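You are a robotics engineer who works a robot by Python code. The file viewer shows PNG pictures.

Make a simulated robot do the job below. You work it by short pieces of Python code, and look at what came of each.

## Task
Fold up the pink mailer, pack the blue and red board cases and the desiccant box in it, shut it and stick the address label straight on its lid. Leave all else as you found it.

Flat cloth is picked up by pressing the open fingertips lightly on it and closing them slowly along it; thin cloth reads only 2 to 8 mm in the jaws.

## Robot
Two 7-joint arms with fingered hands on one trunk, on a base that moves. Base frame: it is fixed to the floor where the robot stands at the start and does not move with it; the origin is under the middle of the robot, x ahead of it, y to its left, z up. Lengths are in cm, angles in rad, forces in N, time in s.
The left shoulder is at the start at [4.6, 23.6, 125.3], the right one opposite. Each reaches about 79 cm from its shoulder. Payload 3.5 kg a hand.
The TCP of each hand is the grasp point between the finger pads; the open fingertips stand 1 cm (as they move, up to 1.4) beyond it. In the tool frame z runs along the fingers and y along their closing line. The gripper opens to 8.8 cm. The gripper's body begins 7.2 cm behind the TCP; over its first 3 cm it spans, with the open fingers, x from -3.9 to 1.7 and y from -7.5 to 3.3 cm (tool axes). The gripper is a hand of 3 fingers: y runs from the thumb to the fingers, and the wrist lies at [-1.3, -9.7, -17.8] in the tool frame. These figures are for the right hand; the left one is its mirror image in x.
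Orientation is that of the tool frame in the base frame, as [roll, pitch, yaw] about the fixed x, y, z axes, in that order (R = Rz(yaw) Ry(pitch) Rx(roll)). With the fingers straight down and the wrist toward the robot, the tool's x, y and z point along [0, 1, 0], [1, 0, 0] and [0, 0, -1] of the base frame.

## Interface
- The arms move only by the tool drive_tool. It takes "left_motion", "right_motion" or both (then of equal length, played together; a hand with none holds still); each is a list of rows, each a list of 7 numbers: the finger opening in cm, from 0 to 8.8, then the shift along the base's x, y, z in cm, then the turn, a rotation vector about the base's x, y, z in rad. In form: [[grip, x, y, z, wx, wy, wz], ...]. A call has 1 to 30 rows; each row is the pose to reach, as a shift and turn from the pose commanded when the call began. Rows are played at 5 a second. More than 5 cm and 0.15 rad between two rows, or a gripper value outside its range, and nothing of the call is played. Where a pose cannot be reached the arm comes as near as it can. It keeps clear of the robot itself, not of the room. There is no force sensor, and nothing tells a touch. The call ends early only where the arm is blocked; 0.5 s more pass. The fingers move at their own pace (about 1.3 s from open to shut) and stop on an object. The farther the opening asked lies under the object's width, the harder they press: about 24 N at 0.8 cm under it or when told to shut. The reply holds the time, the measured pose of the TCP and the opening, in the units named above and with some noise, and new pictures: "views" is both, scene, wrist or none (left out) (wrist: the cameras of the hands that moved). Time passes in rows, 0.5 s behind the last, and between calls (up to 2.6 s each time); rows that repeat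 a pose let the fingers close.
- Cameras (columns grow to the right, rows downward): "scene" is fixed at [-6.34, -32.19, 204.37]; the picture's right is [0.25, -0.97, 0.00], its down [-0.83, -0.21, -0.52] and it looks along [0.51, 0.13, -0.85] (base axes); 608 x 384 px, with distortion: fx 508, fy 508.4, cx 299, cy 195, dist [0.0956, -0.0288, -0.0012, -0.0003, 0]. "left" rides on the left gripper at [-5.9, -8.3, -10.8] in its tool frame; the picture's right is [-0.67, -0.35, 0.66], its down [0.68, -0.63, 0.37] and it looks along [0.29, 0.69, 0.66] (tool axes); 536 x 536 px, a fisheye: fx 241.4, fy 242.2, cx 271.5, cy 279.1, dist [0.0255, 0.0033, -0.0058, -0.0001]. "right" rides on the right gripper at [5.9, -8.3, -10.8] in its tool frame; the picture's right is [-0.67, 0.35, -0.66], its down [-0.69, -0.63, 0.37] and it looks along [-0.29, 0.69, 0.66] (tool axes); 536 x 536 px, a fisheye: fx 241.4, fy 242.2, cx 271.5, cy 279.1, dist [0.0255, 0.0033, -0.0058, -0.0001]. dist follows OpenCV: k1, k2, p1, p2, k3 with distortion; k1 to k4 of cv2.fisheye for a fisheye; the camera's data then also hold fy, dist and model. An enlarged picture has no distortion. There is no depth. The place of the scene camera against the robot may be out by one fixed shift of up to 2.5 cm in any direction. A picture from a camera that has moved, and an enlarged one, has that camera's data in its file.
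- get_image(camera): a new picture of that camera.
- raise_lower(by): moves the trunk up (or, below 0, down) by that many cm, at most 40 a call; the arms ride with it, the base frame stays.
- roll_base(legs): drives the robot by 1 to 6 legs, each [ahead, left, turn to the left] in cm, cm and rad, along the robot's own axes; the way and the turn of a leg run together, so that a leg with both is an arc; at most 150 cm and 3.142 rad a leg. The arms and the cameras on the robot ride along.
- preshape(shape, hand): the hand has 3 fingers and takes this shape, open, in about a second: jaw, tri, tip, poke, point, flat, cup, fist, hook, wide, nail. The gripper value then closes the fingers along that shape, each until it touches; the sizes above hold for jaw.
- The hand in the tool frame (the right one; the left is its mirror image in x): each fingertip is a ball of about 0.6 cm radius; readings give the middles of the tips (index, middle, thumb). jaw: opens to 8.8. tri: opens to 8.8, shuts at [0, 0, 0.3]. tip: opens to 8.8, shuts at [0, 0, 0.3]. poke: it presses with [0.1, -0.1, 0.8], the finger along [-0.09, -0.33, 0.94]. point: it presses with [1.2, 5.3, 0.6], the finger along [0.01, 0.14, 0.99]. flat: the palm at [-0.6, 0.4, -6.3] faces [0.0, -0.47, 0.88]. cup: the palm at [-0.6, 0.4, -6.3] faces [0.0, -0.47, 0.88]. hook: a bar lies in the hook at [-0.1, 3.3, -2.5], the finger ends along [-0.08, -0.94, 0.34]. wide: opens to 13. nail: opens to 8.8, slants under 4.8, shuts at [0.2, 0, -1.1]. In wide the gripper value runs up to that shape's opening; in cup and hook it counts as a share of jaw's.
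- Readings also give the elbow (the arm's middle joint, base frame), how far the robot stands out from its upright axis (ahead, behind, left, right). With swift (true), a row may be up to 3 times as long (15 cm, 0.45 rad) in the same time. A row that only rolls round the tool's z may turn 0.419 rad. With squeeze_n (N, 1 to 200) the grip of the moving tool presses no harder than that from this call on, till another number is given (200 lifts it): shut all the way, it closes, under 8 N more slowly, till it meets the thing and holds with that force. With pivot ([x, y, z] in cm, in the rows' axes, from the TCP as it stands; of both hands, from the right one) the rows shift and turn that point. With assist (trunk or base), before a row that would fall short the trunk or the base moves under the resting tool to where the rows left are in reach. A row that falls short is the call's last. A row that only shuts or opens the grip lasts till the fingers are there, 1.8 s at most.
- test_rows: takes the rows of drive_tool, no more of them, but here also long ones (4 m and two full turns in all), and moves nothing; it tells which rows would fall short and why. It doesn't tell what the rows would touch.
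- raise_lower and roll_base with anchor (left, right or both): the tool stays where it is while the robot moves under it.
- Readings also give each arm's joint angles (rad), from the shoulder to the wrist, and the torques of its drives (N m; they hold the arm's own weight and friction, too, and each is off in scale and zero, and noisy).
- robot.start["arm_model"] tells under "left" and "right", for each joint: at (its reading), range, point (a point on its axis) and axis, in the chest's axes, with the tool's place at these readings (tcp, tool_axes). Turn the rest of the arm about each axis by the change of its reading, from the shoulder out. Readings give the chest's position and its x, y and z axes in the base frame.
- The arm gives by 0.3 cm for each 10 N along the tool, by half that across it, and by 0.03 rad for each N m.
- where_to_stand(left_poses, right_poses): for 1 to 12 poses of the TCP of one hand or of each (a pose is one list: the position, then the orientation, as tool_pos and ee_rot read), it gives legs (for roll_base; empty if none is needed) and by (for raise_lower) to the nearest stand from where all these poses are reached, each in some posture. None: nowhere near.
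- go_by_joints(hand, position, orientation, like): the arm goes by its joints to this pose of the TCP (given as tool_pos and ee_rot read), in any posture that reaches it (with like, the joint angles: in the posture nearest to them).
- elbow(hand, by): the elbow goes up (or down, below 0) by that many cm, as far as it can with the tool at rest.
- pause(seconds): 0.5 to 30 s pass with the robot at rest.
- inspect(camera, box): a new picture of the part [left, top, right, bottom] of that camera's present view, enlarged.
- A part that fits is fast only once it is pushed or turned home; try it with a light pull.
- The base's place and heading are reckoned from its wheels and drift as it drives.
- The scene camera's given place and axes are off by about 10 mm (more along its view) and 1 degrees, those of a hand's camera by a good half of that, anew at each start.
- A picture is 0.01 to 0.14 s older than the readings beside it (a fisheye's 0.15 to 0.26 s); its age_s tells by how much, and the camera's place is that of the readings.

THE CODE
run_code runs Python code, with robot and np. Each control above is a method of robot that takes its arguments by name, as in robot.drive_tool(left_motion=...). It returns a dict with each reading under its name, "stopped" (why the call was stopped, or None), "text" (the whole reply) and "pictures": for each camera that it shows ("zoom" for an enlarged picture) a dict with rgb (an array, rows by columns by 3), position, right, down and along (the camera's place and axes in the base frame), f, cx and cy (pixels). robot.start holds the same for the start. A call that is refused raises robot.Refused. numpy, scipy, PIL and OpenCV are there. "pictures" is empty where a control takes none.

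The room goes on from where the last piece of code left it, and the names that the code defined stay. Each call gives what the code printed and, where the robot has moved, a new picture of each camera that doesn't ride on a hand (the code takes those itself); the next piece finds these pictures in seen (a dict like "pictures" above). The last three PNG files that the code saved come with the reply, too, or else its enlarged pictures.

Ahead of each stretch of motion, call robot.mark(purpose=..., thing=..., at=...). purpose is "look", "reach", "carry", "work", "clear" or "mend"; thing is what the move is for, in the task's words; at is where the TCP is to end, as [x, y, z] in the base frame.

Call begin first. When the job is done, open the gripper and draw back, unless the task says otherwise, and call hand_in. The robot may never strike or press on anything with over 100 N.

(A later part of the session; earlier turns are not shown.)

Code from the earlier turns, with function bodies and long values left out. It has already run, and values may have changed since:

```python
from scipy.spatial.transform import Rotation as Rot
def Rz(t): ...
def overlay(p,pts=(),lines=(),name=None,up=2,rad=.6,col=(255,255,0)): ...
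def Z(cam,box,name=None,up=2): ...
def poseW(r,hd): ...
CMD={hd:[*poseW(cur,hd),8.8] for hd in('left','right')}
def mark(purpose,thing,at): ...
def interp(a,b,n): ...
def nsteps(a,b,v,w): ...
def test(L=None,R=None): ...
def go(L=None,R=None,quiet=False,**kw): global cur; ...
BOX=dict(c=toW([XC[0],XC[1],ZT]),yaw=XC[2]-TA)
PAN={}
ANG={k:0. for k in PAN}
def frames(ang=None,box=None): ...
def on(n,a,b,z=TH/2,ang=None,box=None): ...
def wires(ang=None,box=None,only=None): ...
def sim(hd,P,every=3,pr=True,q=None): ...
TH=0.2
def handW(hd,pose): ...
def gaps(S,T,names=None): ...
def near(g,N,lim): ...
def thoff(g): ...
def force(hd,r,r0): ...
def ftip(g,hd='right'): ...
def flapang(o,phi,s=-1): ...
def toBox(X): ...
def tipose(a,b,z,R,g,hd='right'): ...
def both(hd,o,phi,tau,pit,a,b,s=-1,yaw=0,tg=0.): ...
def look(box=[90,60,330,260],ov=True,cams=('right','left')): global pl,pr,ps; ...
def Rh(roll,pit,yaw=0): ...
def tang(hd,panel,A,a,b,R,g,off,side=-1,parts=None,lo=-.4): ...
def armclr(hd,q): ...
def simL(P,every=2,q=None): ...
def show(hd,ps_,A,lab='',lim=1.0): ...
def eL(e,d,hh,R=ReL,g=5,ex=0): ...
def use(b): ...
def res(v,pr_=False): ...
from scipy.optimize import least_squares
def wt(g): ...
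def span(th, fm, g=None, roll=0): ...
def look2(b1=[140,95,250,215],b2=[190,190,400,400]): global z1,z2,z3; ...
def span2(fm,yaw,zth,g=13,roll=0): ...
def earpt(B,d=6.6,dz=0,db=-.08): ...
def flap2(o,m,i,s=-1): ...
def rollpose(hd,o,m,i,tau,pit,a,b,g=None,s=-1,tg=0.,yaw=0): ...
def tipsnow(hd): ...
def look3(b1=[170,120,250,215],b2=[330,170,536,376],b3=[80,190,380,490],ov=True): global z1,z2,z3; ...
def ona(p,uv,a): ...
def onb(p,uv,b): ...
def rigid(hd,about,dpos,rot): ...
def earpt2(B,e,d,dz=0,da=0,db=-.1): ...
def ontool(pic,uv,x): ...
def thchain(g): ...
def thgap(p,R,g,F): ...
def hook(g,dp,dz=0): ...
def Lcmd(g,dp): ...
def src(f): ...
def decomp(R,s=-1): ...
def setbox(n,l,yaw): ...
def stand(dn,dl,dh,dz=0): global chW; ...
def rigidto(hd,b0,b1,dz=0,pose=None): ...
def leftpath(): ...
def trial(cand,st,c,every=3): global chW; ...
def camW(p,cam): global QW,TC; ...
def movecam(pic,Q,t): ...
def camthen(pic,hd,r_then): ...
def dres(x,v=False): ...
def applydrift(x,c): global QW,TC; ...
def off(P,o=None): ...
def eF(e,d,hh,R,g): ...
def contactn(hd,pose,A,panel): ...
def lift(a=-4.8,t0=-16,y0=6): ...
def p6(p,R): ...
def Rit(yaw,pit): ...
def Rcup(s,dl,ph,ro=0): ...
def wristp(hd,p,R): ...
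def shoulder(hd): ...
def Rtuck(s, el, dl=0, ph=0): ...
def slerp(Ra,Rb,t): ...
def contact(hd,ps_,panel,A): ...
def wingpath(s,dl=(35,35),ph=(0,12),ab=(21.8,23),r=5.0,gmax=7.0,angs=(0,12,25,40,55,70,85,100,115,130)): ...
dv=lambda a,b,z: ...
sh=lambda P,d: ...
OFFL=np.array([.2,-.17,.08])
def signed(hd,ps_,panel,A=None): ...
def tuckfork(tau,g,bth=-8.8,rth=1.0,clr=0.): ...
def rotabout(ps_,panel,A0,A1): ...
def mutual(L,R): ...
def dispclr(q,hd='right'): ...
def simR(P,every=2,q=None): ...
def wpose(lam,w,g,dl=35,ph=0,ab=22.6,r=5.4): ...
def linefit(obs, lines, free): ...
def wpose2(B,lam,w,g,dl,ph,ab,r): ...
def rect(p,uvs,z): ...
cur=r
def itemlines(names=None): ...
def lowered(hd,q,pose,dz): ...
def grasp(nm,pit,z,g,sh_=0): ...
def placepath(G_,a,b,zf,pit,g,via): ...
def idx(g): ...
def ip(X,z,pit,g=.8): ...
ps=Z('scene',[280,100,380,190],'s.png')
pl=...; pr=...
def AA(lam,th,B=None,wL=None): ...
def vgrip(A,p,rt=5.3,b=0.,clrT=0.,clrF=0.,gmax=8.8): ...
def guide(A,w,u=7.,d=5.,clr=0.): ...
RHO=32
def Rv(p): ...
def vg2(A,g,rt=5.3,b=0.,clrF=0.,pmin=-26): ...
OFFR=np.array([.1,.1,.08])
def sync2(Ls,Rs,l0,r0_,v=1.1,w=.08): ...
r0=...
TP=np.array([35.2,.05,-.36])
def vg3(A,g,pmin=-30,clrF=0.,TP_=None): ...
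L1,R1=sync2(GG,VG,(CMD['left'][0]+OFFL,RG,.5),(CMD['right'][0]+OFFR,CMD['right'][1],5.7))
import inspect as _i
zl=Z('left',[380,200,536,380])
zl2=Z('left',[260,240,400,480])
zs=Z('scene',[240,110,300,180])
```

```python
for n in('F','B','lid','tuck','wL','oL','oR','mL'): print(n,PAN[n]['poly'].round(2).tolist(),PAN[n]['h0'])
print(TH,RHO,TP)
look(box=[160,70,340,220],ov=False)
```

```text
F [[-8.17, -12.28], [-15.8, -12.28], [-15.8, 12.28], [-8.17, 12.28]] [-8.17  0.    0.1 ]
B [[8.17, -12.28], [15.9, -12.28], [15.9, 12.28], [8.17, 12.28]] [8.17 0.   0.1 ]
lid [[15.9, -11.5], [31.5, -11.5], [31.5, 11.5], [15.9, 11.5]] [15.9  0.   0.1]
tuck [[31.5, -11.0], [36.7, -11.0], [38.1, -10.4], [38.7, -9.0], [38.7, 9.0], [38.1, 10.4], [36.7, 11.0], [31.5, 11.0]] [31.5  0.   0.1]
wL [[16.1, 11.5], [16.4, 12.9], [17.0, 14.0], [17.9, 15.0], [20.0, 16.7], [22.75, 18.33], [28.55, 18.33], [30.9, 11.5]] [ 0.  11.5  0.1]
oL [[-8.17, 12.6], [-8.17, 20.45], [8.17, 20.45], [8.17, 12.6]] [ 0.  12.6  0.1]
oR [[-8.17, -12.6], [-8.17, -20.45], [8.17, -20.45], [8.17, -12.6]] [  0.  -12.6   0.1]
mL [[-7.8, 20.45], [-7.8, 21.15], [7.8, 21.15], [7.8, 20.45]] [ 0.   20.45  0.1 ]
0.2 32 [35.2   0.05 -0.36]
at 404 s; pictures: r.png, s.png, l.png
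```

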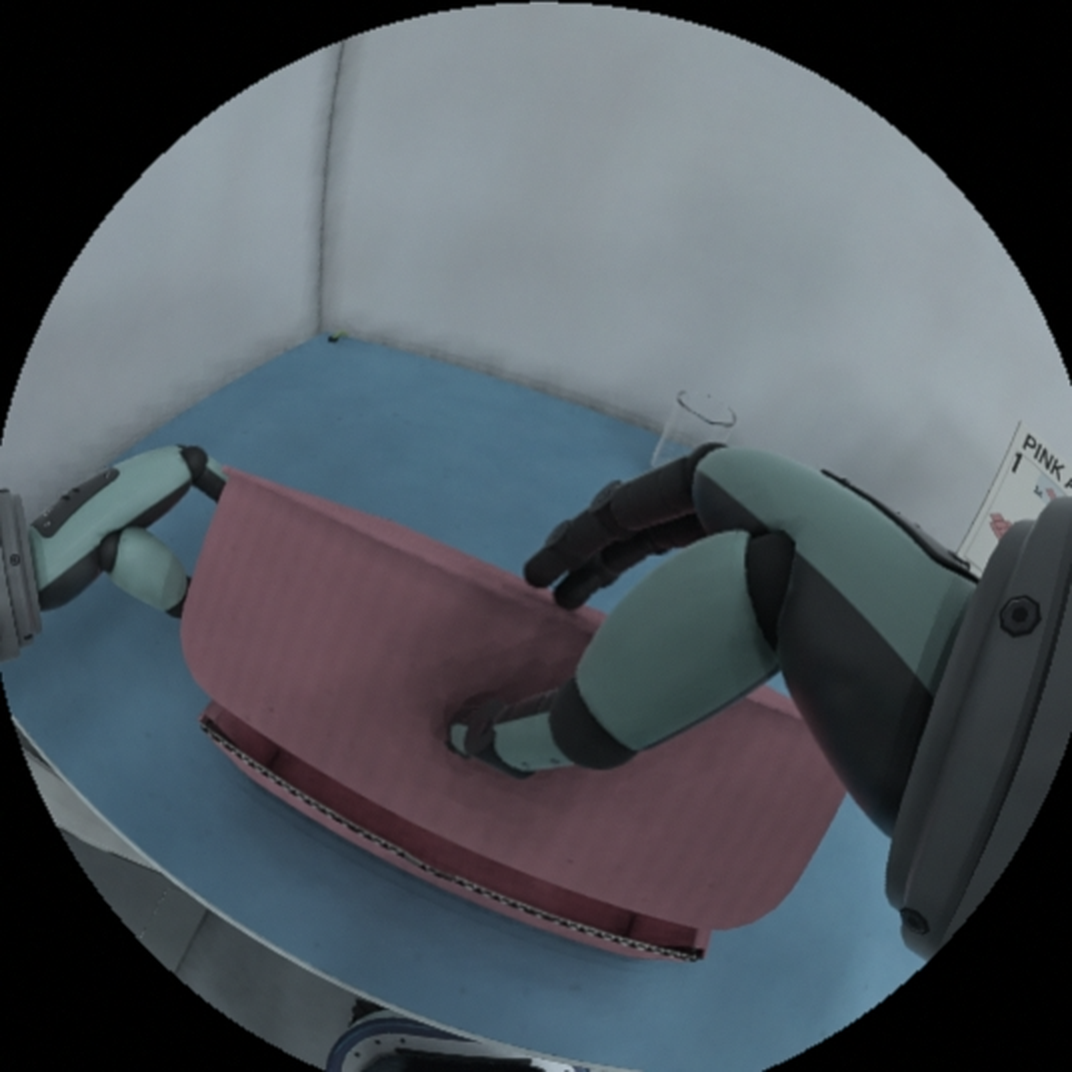

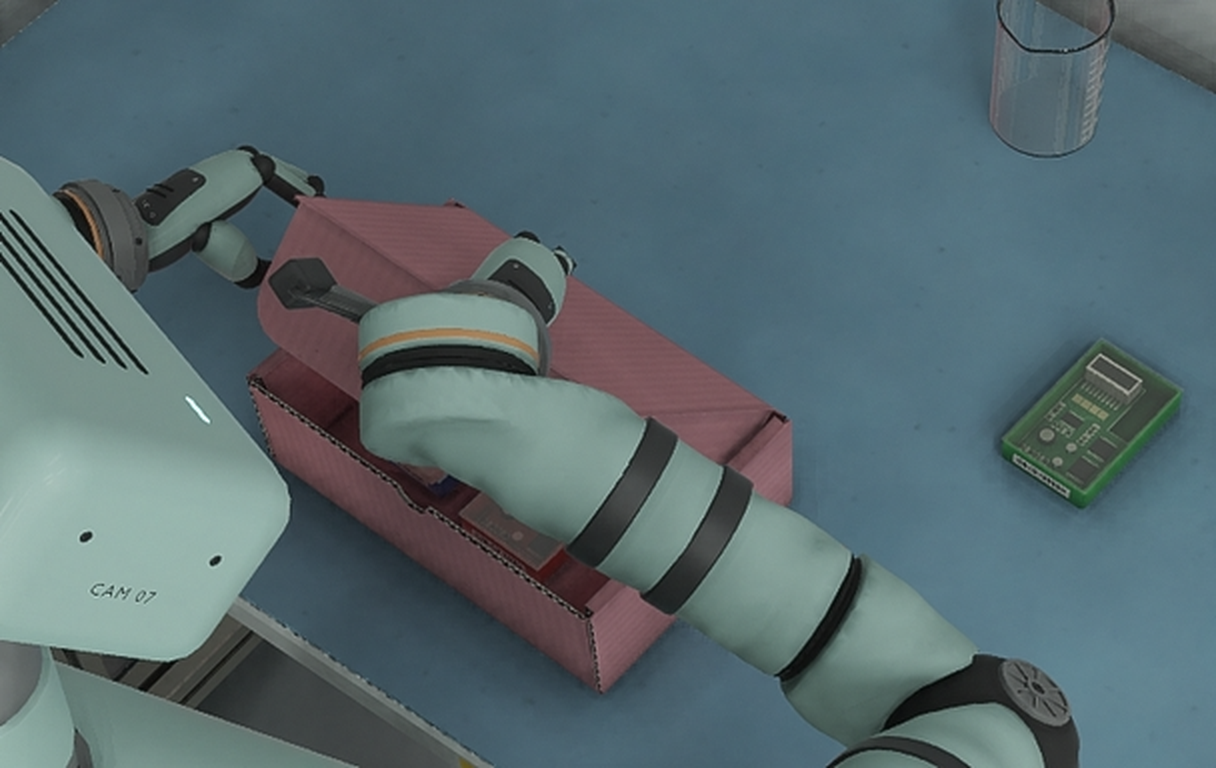

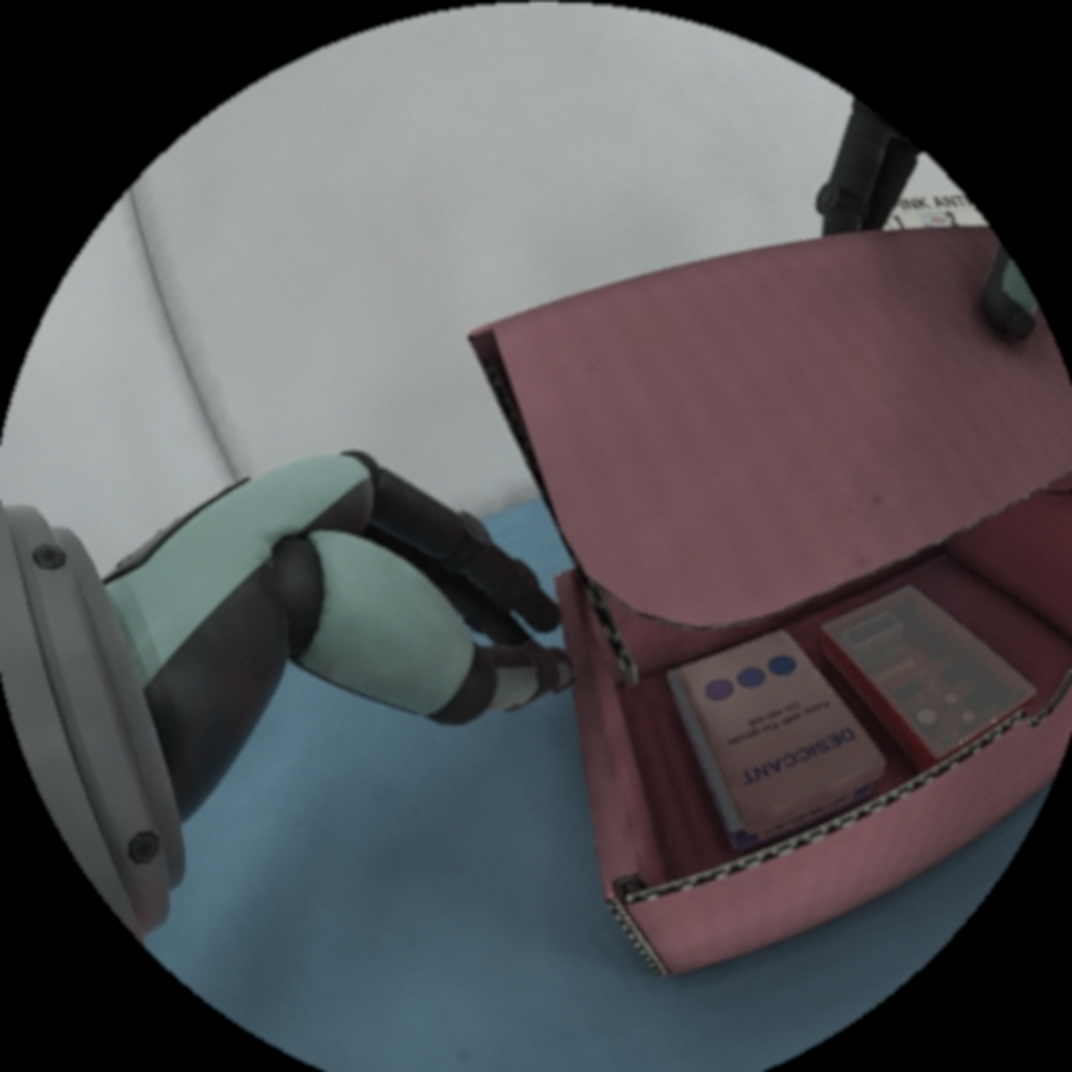

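```python
obs=[(ps,(255,380),'F',-15.8,12.28,.1),(ps,(590,615),'F',-15.8,-12.28,.1),(ps,(601,692),'base',-8.25,-12.6,0),(ps,(785,417),'B',15.9,-12.28,0),(ps,(453,202),'B',15.9,12.28,0),(ps,(299,197),'lid',31.5,11.5,0),
(pl,(471,335),'lid',31.5,11.5,0),(pl,(628,899),'F',-15.8,12.28,.1),(pl,(668,974),'base',-8.25,12.6,0),
(pr,(226,467),'lid',31.5,11.5,0),(pr,(203,724),'F',-15.8,12.28,.1),(pr,(699,957),'F',-15.8,-12.28,.1)]
ln=[(pl,uv,'tuck',(38.7,9),(38.7,-9),.1) for uv in((830,594),(950,539),(1040,490))]+[(pr,uv,'tuck',(38.7,9),(38.7,-9),0) for uv in((300,762),(450,838),(600,896))]+[(pl,uv,'lid',(31.5,11),(31.5,-9),0) for uv in((650,272),(800,240))]
B0=dict(BOX);A0=dict(ANG)
linefit(obs,ln,['n','l','yaw','F','B','lid','tuck'])
print('lam',ANG['B']+ANG['lid']-90)
overlay(pr,lines=wires(only=['F','lid','tuck','B','mL','mR']),name='r.png');overlay(pl,lines=wires(only=['F','lid','tuck','B','mL','mR']),name='l.png');overlay(ps,lines=wires(only=['F','lid','tuck','B','mL','mR']),name='s.png')
T=frames();tp=tipsnow('right') if True else None
print(tp)
for X in np.array(tp).reshape(-1,3): print('tuck',((X-T['tuck'][1])@T['tuck'][0]).round(2),'lid',((X-T['lid'][1])@T['lid'][0]).round(2))
```

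```text
{'n': 15.7, 'l': -49.1, 'yaw': -2.5, 'F': 89.8, 'B': 91.6, 'lid': 42.6, 'tuck': 90.7}
res [0.1  0.04 0.29 0.13 0.09 0.37 0.07 0.13 0.05 0.29 0.13 0.02 0.08 0.08 0.1  0.13 0.05 0.09 0.03 0.02]
lam 44.18124961712354
[[ 15.94 -48.86  17.3 ]
 [ 16.03 -49.9   16.4 ]
 [  9.67 -48.76  16.9 ]]
tuck [30.47  0.25  3.55] lid [28.07  0.25 -0.97]
tuck [31.01 -0.79  4.28] lid [27.33 -0.79 -0.44]
tuck [35.2   0.07 -0.6 ] lid [32.15  0.07  3.81]
at 404 s; pictures: scene, r.png, l.png, s.png
```

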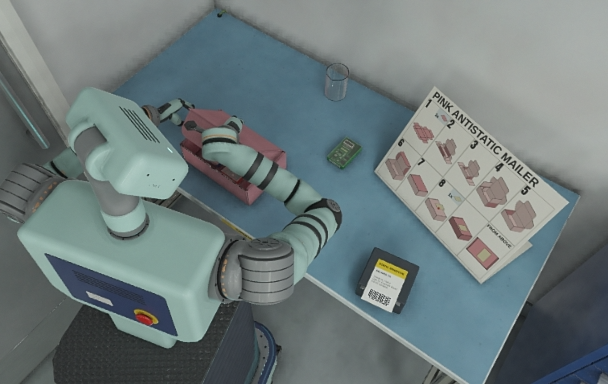

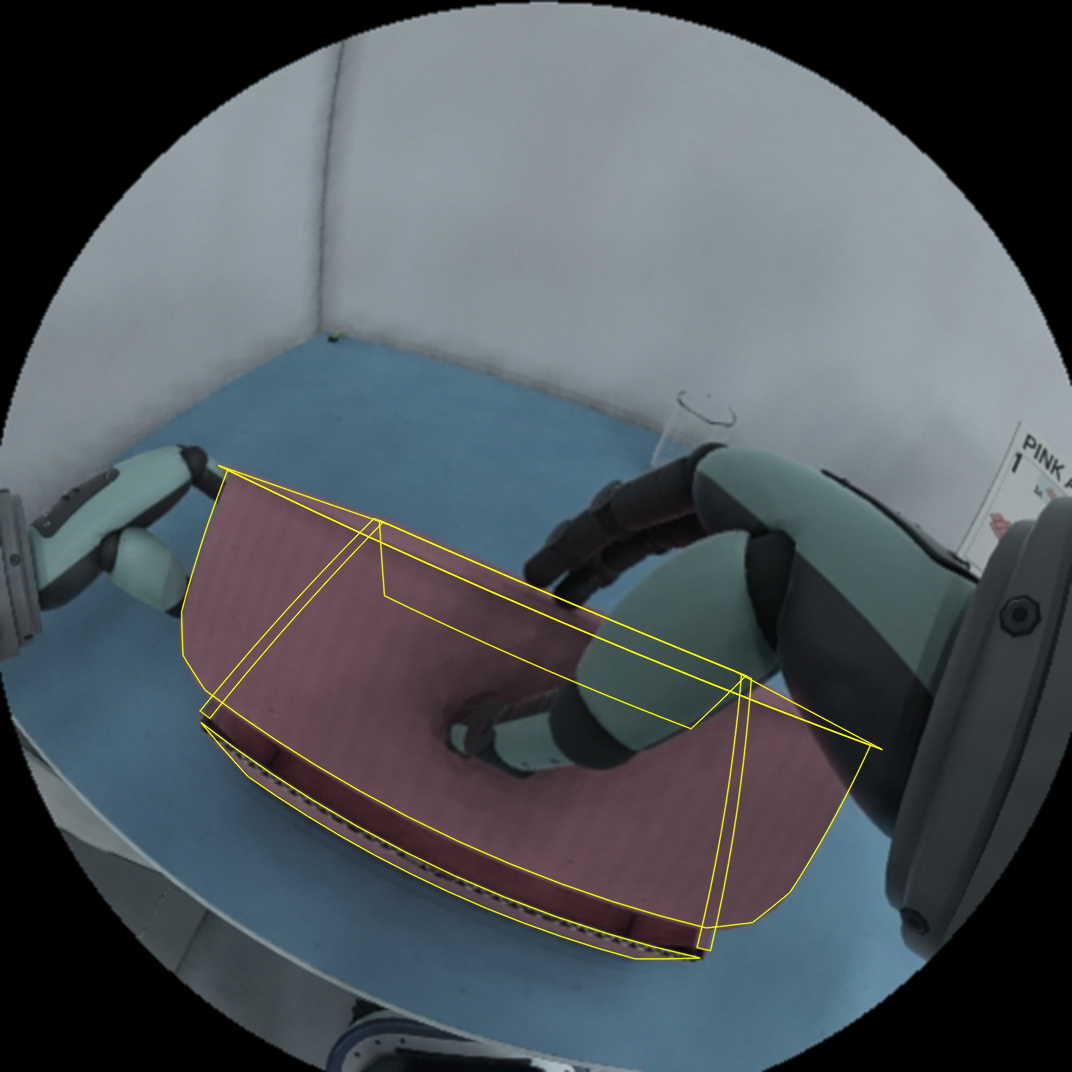

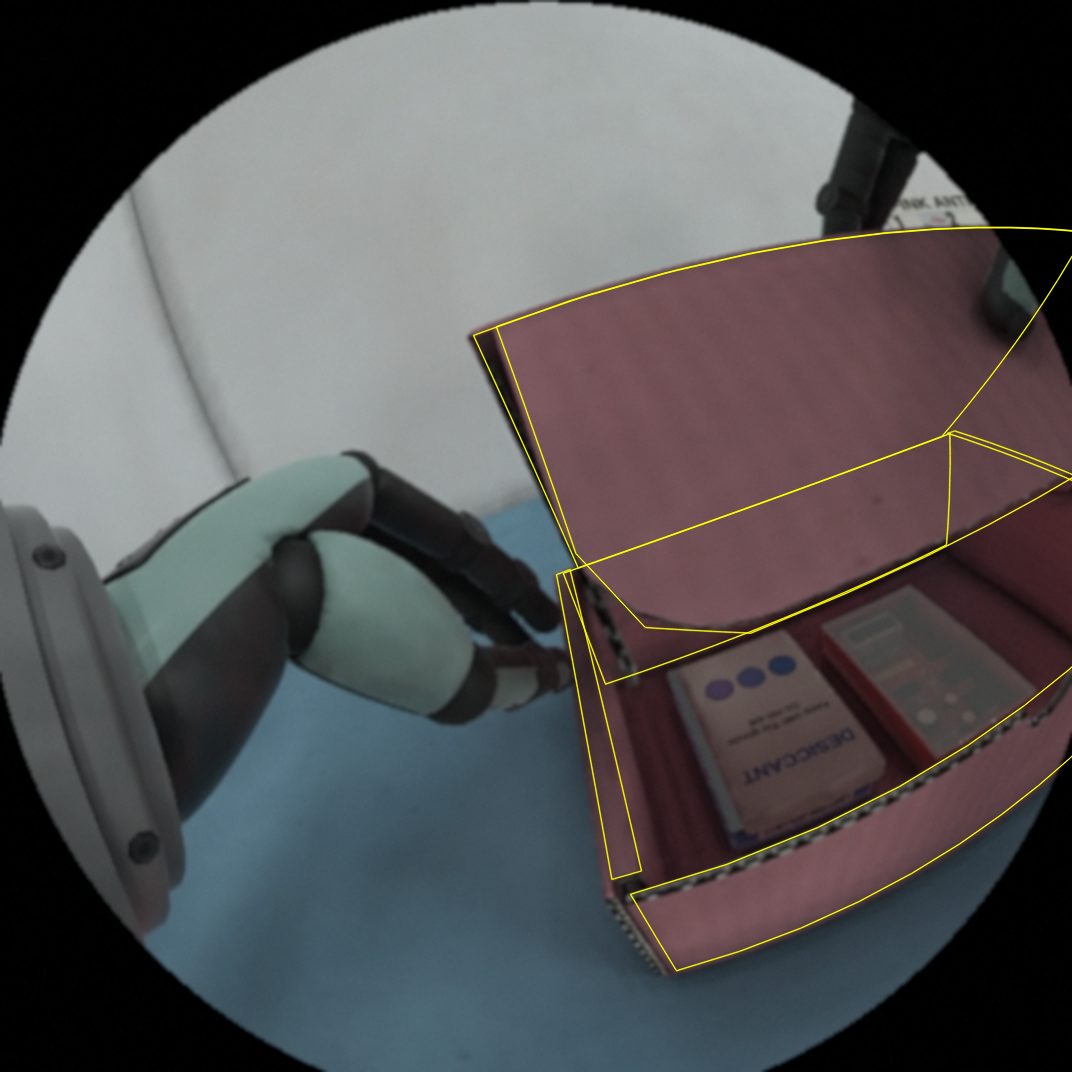

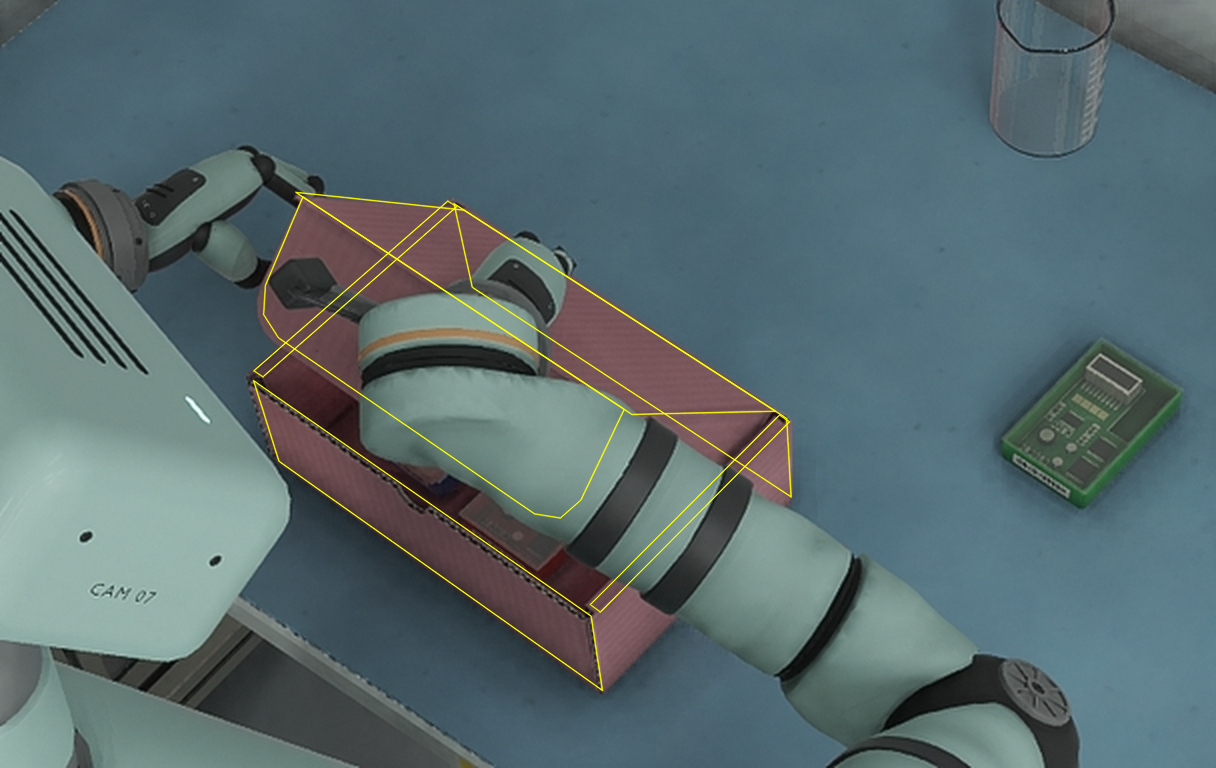

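```python
print(cur['right_opening'],CMD['right'][2]);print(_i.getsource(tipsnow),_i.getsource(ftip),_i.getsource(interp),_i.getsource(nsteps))
T=frames();tp=np.array(tipsnow('right'));TPn=(tp[2]-T['tuck'][1])@T['tuck'][0];FPn=(tp[1]-T['lid'][1])@T['lid'][0]
pm,Rm=poseW(cur,'right');print('tips tool',((tp-pm)@Rm).round(2))
def mid(g): return np.array([-.9,.6+4.4*g/8.8,.3])
def vg4(A,TP_=None,FP_=None):
    T=frames(A);X=T['tuck'][0]@(TPn if TP_ is None else TP_)+T['tuck'][1];Y=T['lid'][0]@(FPn if FP_ is None else FP_)+T['lid'][1]
    d=(Y-X)@Rz(BOX['yaw'])
    s=least_squares(lambda v:((Rv(v[0])@(mid(v[1])-thoff(v[1])))@Rz(BOX['yaw'])-d)[[0,2]],[0,4.5]);p,g=s.x;R=Rv(p)
    return (X-R@thoff(g),R,g),p
lam0=ANG['B']+ANG['lid']-90;th0=ANG['tuck'];Bn=ANG['B']
x0,p0=vg4(AA(lam0,th0,Bn));print('now',x0[0],x0[2],p0,'cmd',CMD['right'][0]+OFFR,np.degrees(Rot.from_matrix(x0[1]@CMD['right'][1].T).as_rotvec()))
for lam,th in((50,99),(56,107),(60,107),(64,107),(68,105),(72,102),(76,99)):
    A=AA(lam,th,Bn);x,p=vg4(A);T=frames(A);S,N=handW('right',x)
    print(lam,th,'p %.1f g %.2f'%(p,x[2]),x[0].round(2),'tip',toBox(on('tuck',38.7,0,0,A)).round(2),near(gaps(S,T),N,.8),'wr',wristp('right',x) if False else '')
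```

```text
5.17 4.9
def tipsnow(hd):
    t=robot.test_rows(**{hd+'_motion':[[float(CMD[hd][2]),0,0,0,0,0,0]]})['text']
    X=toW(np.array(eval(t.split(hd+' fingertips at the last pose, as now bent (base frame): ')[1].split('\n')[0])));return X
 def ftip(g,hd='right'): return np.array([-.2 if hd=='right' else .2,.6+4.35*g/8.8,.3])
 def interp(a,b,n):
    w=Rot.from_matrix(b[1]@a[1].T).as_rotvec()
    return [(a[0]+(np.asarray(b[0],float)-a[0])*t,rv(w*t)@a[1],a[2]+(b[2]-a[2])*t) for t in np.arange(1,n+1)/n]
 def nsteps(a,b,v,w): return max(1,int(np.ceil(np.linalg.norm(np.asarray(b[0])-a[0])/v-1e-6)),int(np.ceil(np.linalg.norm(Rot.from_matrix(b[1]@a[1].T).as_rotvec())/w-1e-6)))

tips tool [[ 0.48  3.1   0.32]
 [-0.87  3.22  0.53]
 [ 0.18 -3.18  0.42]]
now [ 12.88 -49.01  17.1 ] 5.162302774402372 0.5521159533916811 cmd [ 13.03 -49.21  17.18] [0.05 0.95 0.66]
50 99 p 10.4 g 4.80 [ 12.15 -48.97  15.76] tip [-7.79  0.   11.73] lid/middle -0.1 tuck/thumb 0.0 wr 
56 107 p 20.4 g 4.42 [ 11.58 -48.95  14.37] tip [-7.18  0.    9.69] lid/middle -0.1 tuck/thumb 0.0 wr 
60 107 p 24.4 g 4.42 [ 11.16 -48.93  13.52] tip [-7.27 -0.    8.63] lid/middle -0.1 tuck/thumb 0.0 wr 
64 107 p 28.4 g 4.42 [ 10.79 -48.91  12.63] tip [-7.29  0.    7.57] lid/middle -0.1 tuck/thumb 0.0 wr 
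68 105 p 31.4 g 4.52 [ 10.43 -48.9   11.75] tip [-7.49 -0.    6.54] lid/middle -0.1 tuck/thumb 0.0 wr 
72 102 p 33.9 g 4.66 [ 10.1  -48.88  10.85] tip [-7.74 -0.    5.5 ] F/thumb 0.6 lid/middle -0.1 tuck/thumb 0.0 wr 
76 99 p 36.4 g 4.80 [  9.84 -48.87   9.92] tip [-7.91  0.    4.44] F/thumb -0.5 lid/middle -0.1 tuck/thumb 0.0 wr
at 404 s; pictures: scene
```

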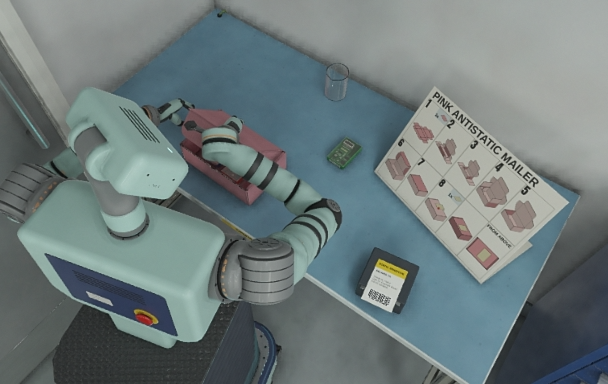

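```python
dP=CMD['right'][0]+OFFR-x0[0];dR=CMD['right'][1]@x0[1].T;print(dP)
def vk(lam,th,dg=-.35,k=1.):
    x,p=vg4(AA(lam,th,Bn));return (x[0]+dP*k,x[1],x[2]+dg)
keys=[vk(47,96,-.28,.7),vk(51,102,-.32,.5),vk(55,107,-.36,.3),vk(58,107,-.36,.3),vk(61,107,-.36,.3),vk(64,107,-.36,.3),vk(68,105,-.36,.3),vk(72,103,-.36,.3)]
for k in keys: print(k[0].round(2),round(k[2],2))
Rp=off(keys,OFFR);test(R=Rp);simR(Rp,every=1)
print(mutual([CMD['left']],keys))
S,N=handW('left',(CMD['left'][0]+OFFL,)+tuple(CMD['left'][1:]))
for lam in(56,64,72,80,90): print(lam,near(gaps(S,frames(AA(lam,100,Bn))),N,1.5))
```

```text
[ 0.15 -0.2   0.08]
[ 12.63 -49.13  16.48] 4.66
[ 12.16 -49.07  15.54] 4.34
[ 11.75 -49.01  14.61] 4.06
[ 11.41 -49.    13.97] 4.06
[ 11.11 -48.99  13.32] 4.06
[ 10.84 -48.97  12.65] 4.06
[ 10.48 -48.96  11.77] 4.16
[ 10.18 -48.94  10.86] 4.26
test 8 ['every row is in reach']
  0 [ 0.94  0.36 -0.97  2.06  0.79 -2.01  2.49] err 0.0 elb [  6. -86.  20.] wr [  1. -59.  30.] disp 17.5 table 19.6
  1 [ 0.93  0.36 -1.07  2.07  0.62 -1.99  2.51] err 0.0 elb [  5. -86.  19.] wr [ -1. -59.  27.] disp 17.1 table 19.2
  2 [ 0.92  0.36 -1.17  2.07  0.47 -1.98  2.54] err 0.0 elb [  5. -86.  19.] wr [ -3. -59.  25.] disp 16.9 table 18.9
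  3 [ 0.92  0.36 -1.22  2.06  0.39 -1.98  2.55] err 0.0 elb [  5. -86.  19.] wr [ -4. -59.  24.] disp 16.8 table 18.6
  4 [ 0.92  0.35 -1.27  2.04  0.32 -1.98  2.57] err 0.0 elb [  5. -86.  18.] wr [ -4. -59.  22.] disp 16.7 table 18.4
  5 [ 0.91  0.35 -1.32  2.02  0.25 -1.99  2.6 ] err 0.0 elb [  5. -86.  18.] wr [ -5. -59.  21.] disp 16.6 table 18.2
  6 [ 0.91  0.34 -1.37  2.    0.18 -1.99  2.62] err 0.0 elb [  4. -86.  18.] wr [ -6. -59.  19.] disp 16.5 table 17.9
  7 [ 0.9   0.33 -1.42  1.96  0.11 -1.99  2.65] err 0.0 elb [  4. -86.  18.] wr [ -7. -59.  17.] disp 16.5 table 17.4
[11.7 10.4  9.5  9.3  9.2  9.3  9.6 10. ]
56 lid/index 1.0 wL/index 0.4 oL/thumb 1.4 mL/thumb 1.4 iL/thumb 1.5
64 lid/index 0.6 wL/index 0.4 oL/thumb 1.4 mL/thumb 1.4 iL/thumb 1.5
72 lid/index 0.4 wL/index 0.4 oL/thumb 1.4 mL/thumb 1.4 iL/thumb 1.5
80 lid/thumb 0.5 wL/thumb 0.5 oL/thumb 1.4 mL/thumb 1.4 iL/thumb 1.5
90 oL/thumb 1.4 mL/thumb 1.4 iL/thumb 1.5
at 404 s; pictures: scene
```

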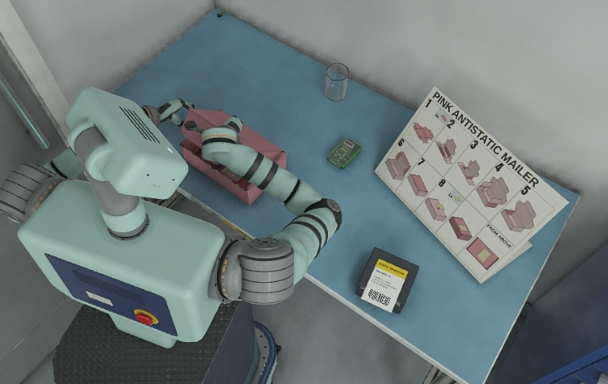

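```python
k=[vk(46.5,96,k=.7),vk(49.5,102,k=.5),vk(52,106,k=.3),vk(54.5,107,k=.3),vk(57,107,k=.3)]
Rr=[(x[0],x[1],g) for x,g in zip(k,(4.48,4.06,4.06,4.06,4.06))]
l0=(CMD['left'][0]+OFFL,CMD['left'][1],CMD['left'][2])
Ll=interp(l0,(l0[0]+dv(-1,3.5,.3),l0[1],.5),3)
qL=sim('left',off(Ll),pr=False)[-1];print(armclr('left',qL))
mark('work','pink mailer lid',Rr[-1][0]);r0=cur
ok=go(L=off(Ll),R=off(Rr,OFFR));print(force('right',cur,r0))
ANG.update(AA(57,107,Bn));look(box=[160,70,340,220])
```

```text
handle 9.6 post 14.7 maxl -20.1
  msg ["left joints allow a turn about the tool's z of: [0.175, -1.745]", "right joints allow a turn about the tool's z of: [0.698, -4.887]"]
t 405.2
  left W [ 14.16 -32.51  10.79] err [ 0.17 -0.11 -0.04] [-0.2 -0.5  0.1] open 0.57 elb [-30. -21.  16.] 
     q [0.243, 0.792, -0.222, 1.944, 1.114, -0.749, 0.637] tq [8.03, 5.73, 3.86, 3.69, -0.02, 0.46, 0.02]
  right W [ 11.32 -48.77  14.32] err [-0.1   0.33  0.21] [ 0.1 -0.2  0.2] open 4.07 elb [  5. -86.  19.] 
     q [0.918, 0.34, -1.196, 2.059, 0.414, -1.997, 2.538] tq [8.11, 2.12, 4.78, 2.11, -0.22, -0.33, -0.21]
[ 1.54  1.9  -1.39]
at 405 s; pictures: scene, r.png, s.png, l.png
```

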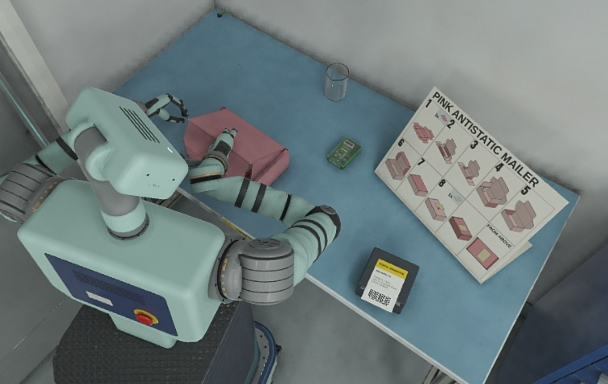

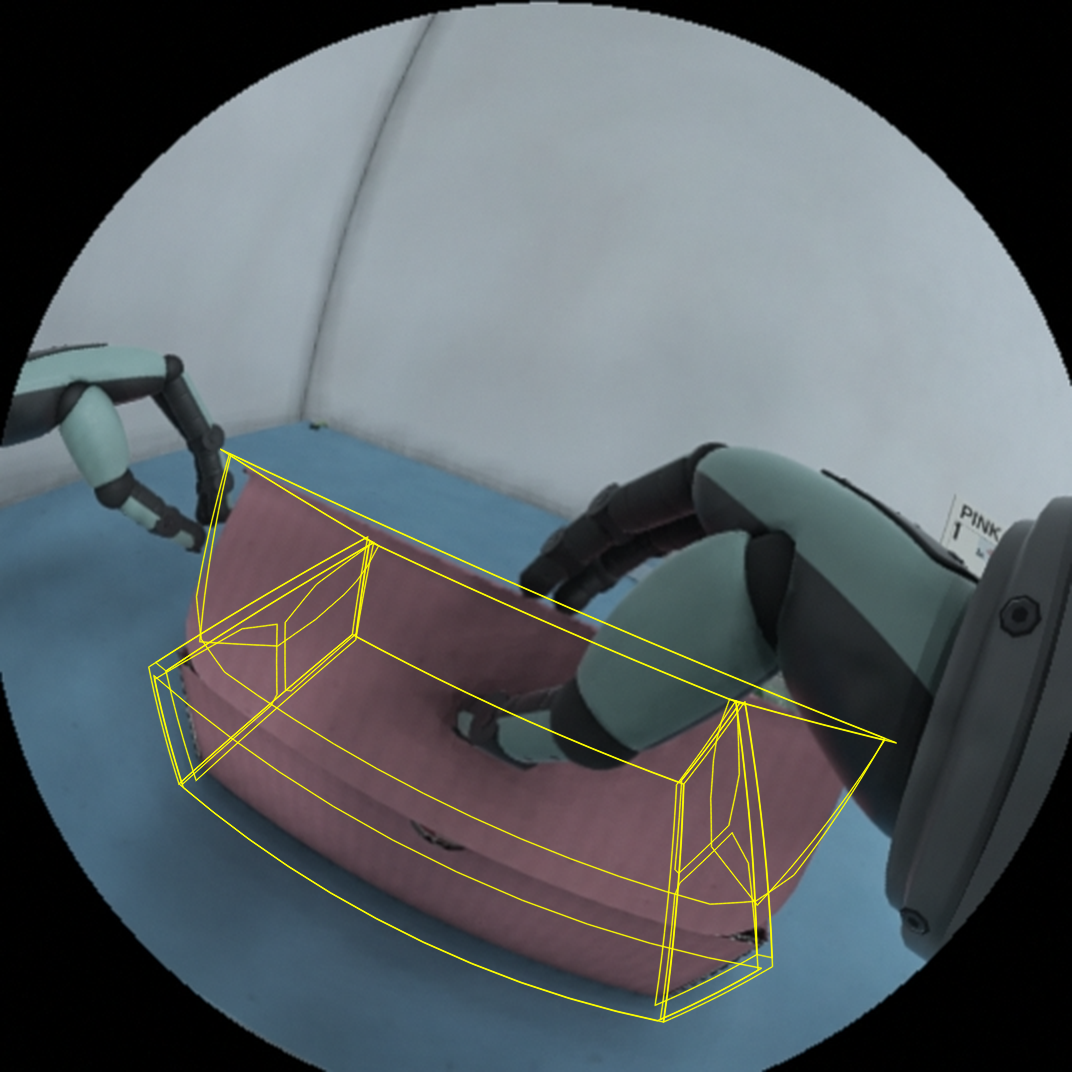

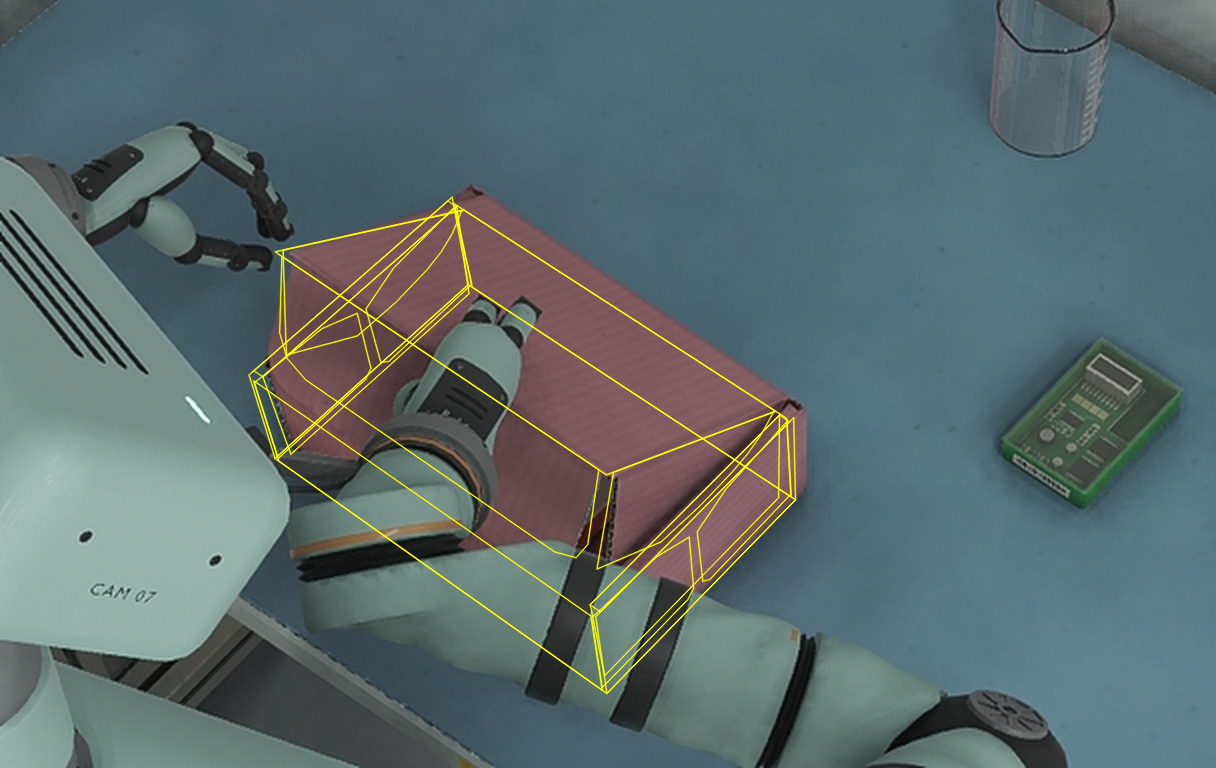

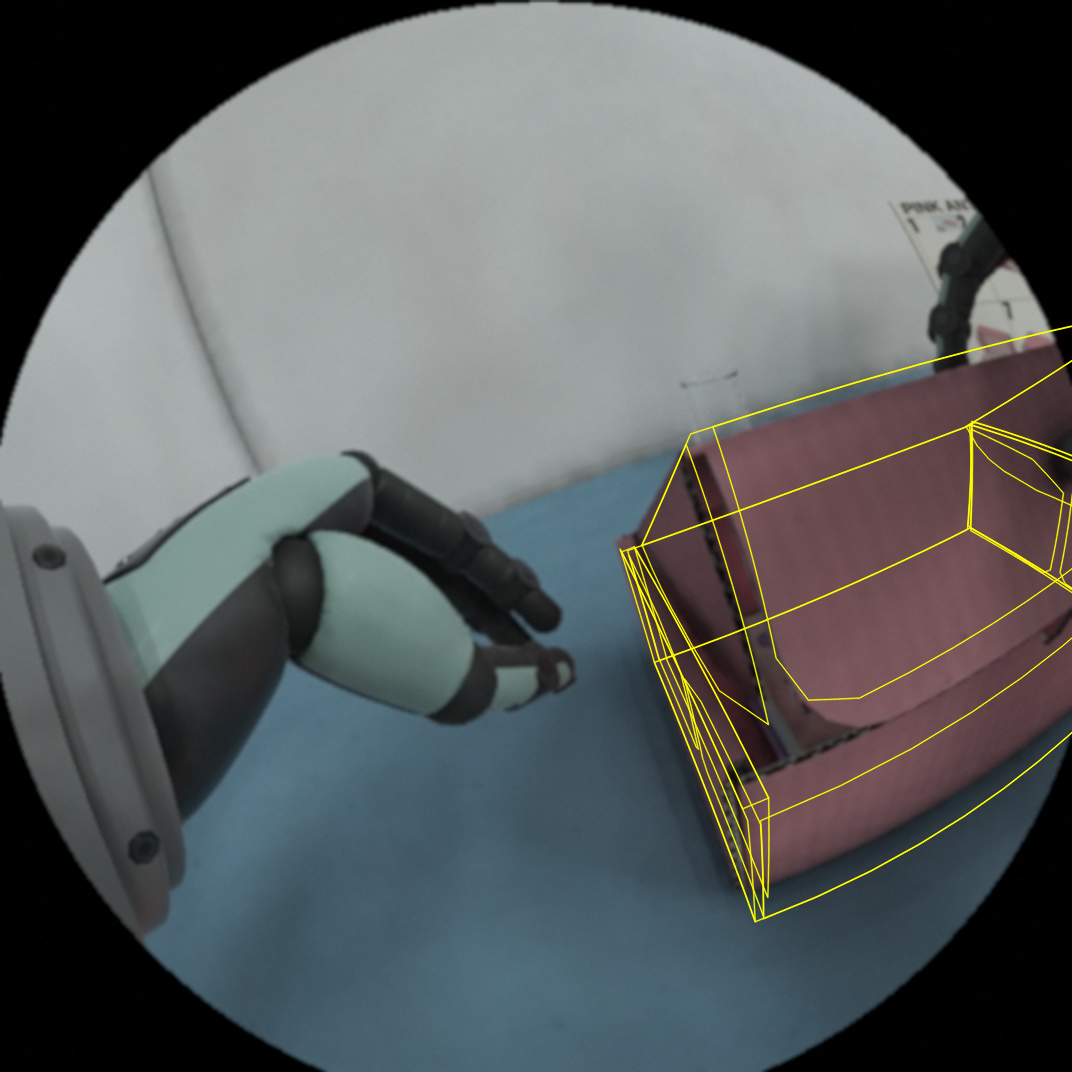

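```python
look(box=[160,70,340,220],ov=False)
zl=Z('left',[330,280,500,440]);overlay(zl,name='a.png')
zr=Z('right',[290,390,420,520]);overlay(zr,name='b.png')
zr2=Z('right',[60,270,200,410]);overlay(zr2,name='c.png')
```

```text
at 405 s; pictures: a.png, b.png, c.png
```

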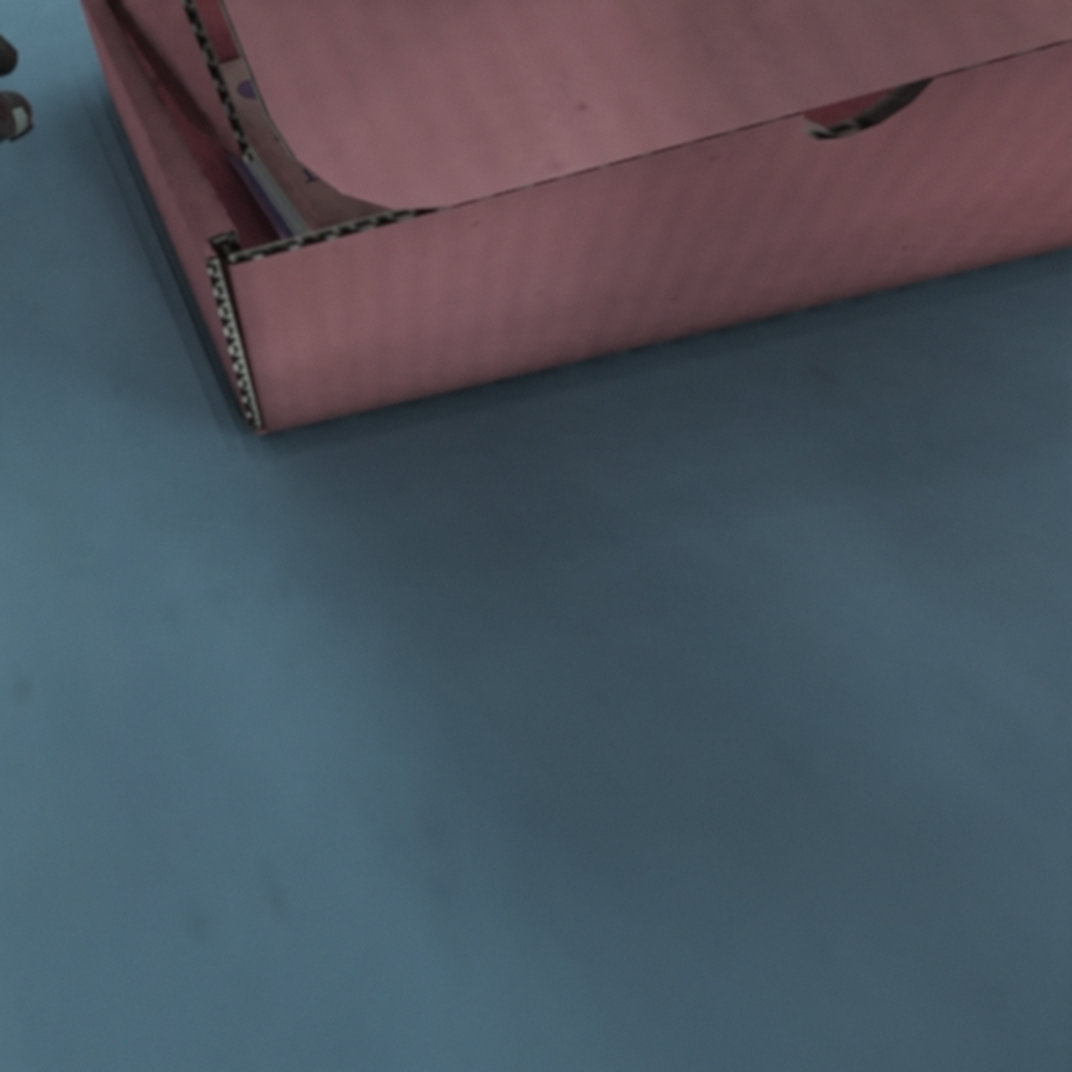

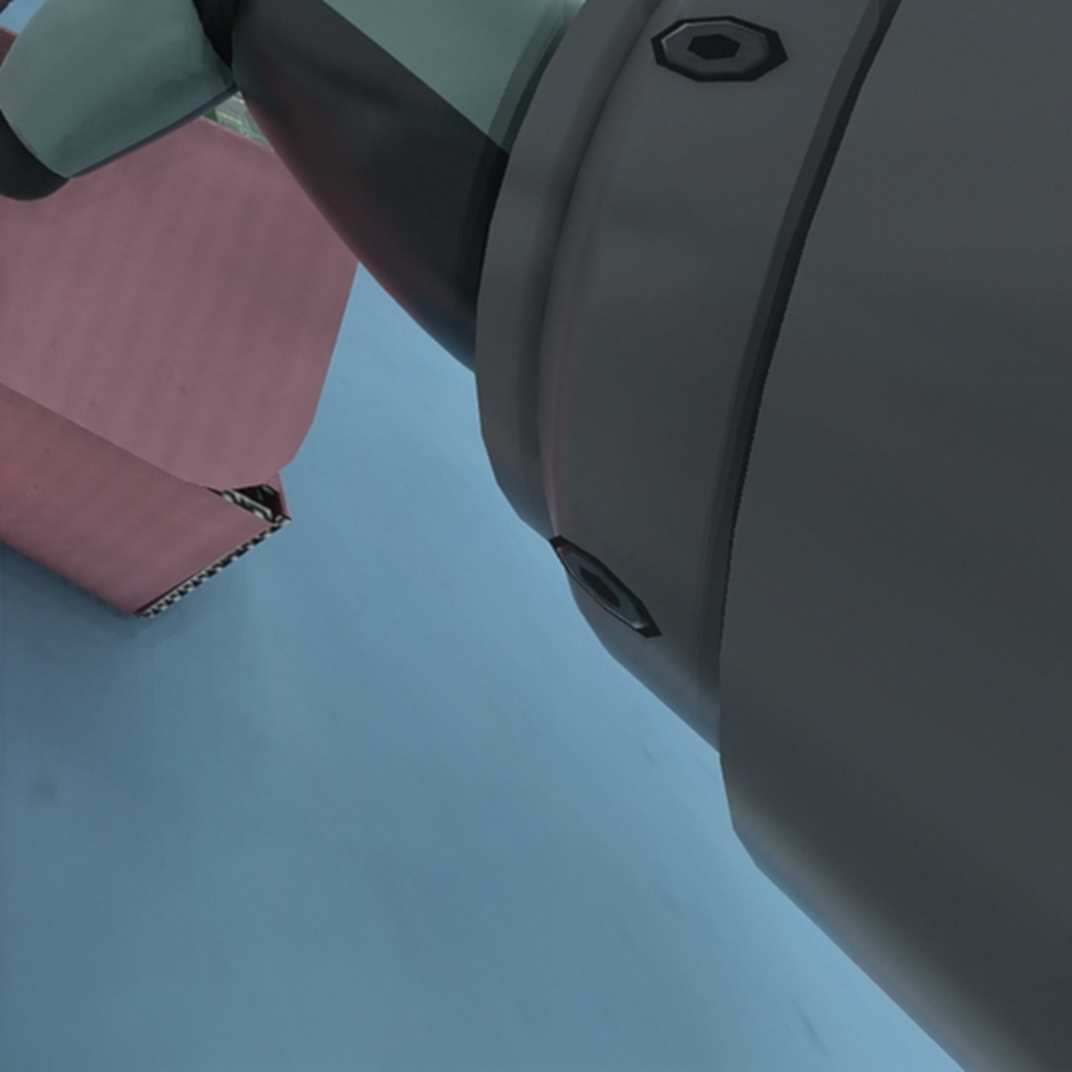

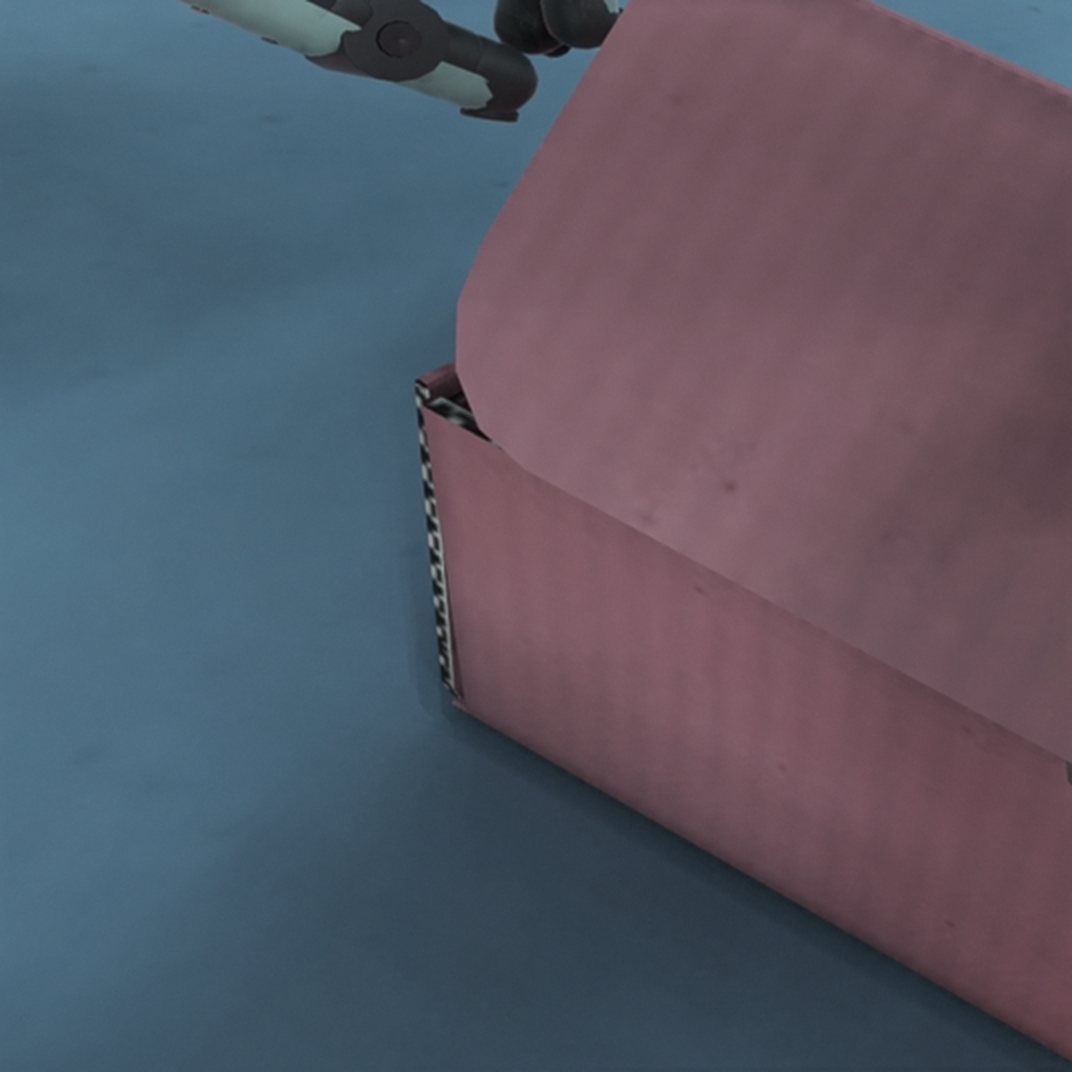

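```python
overlay(pr,name='r.png');overlay(ps,name='s.png');overlay(pl,name='l.png');None
```

```text
at 405 s; pictures: r.png, s.png, l.png
```

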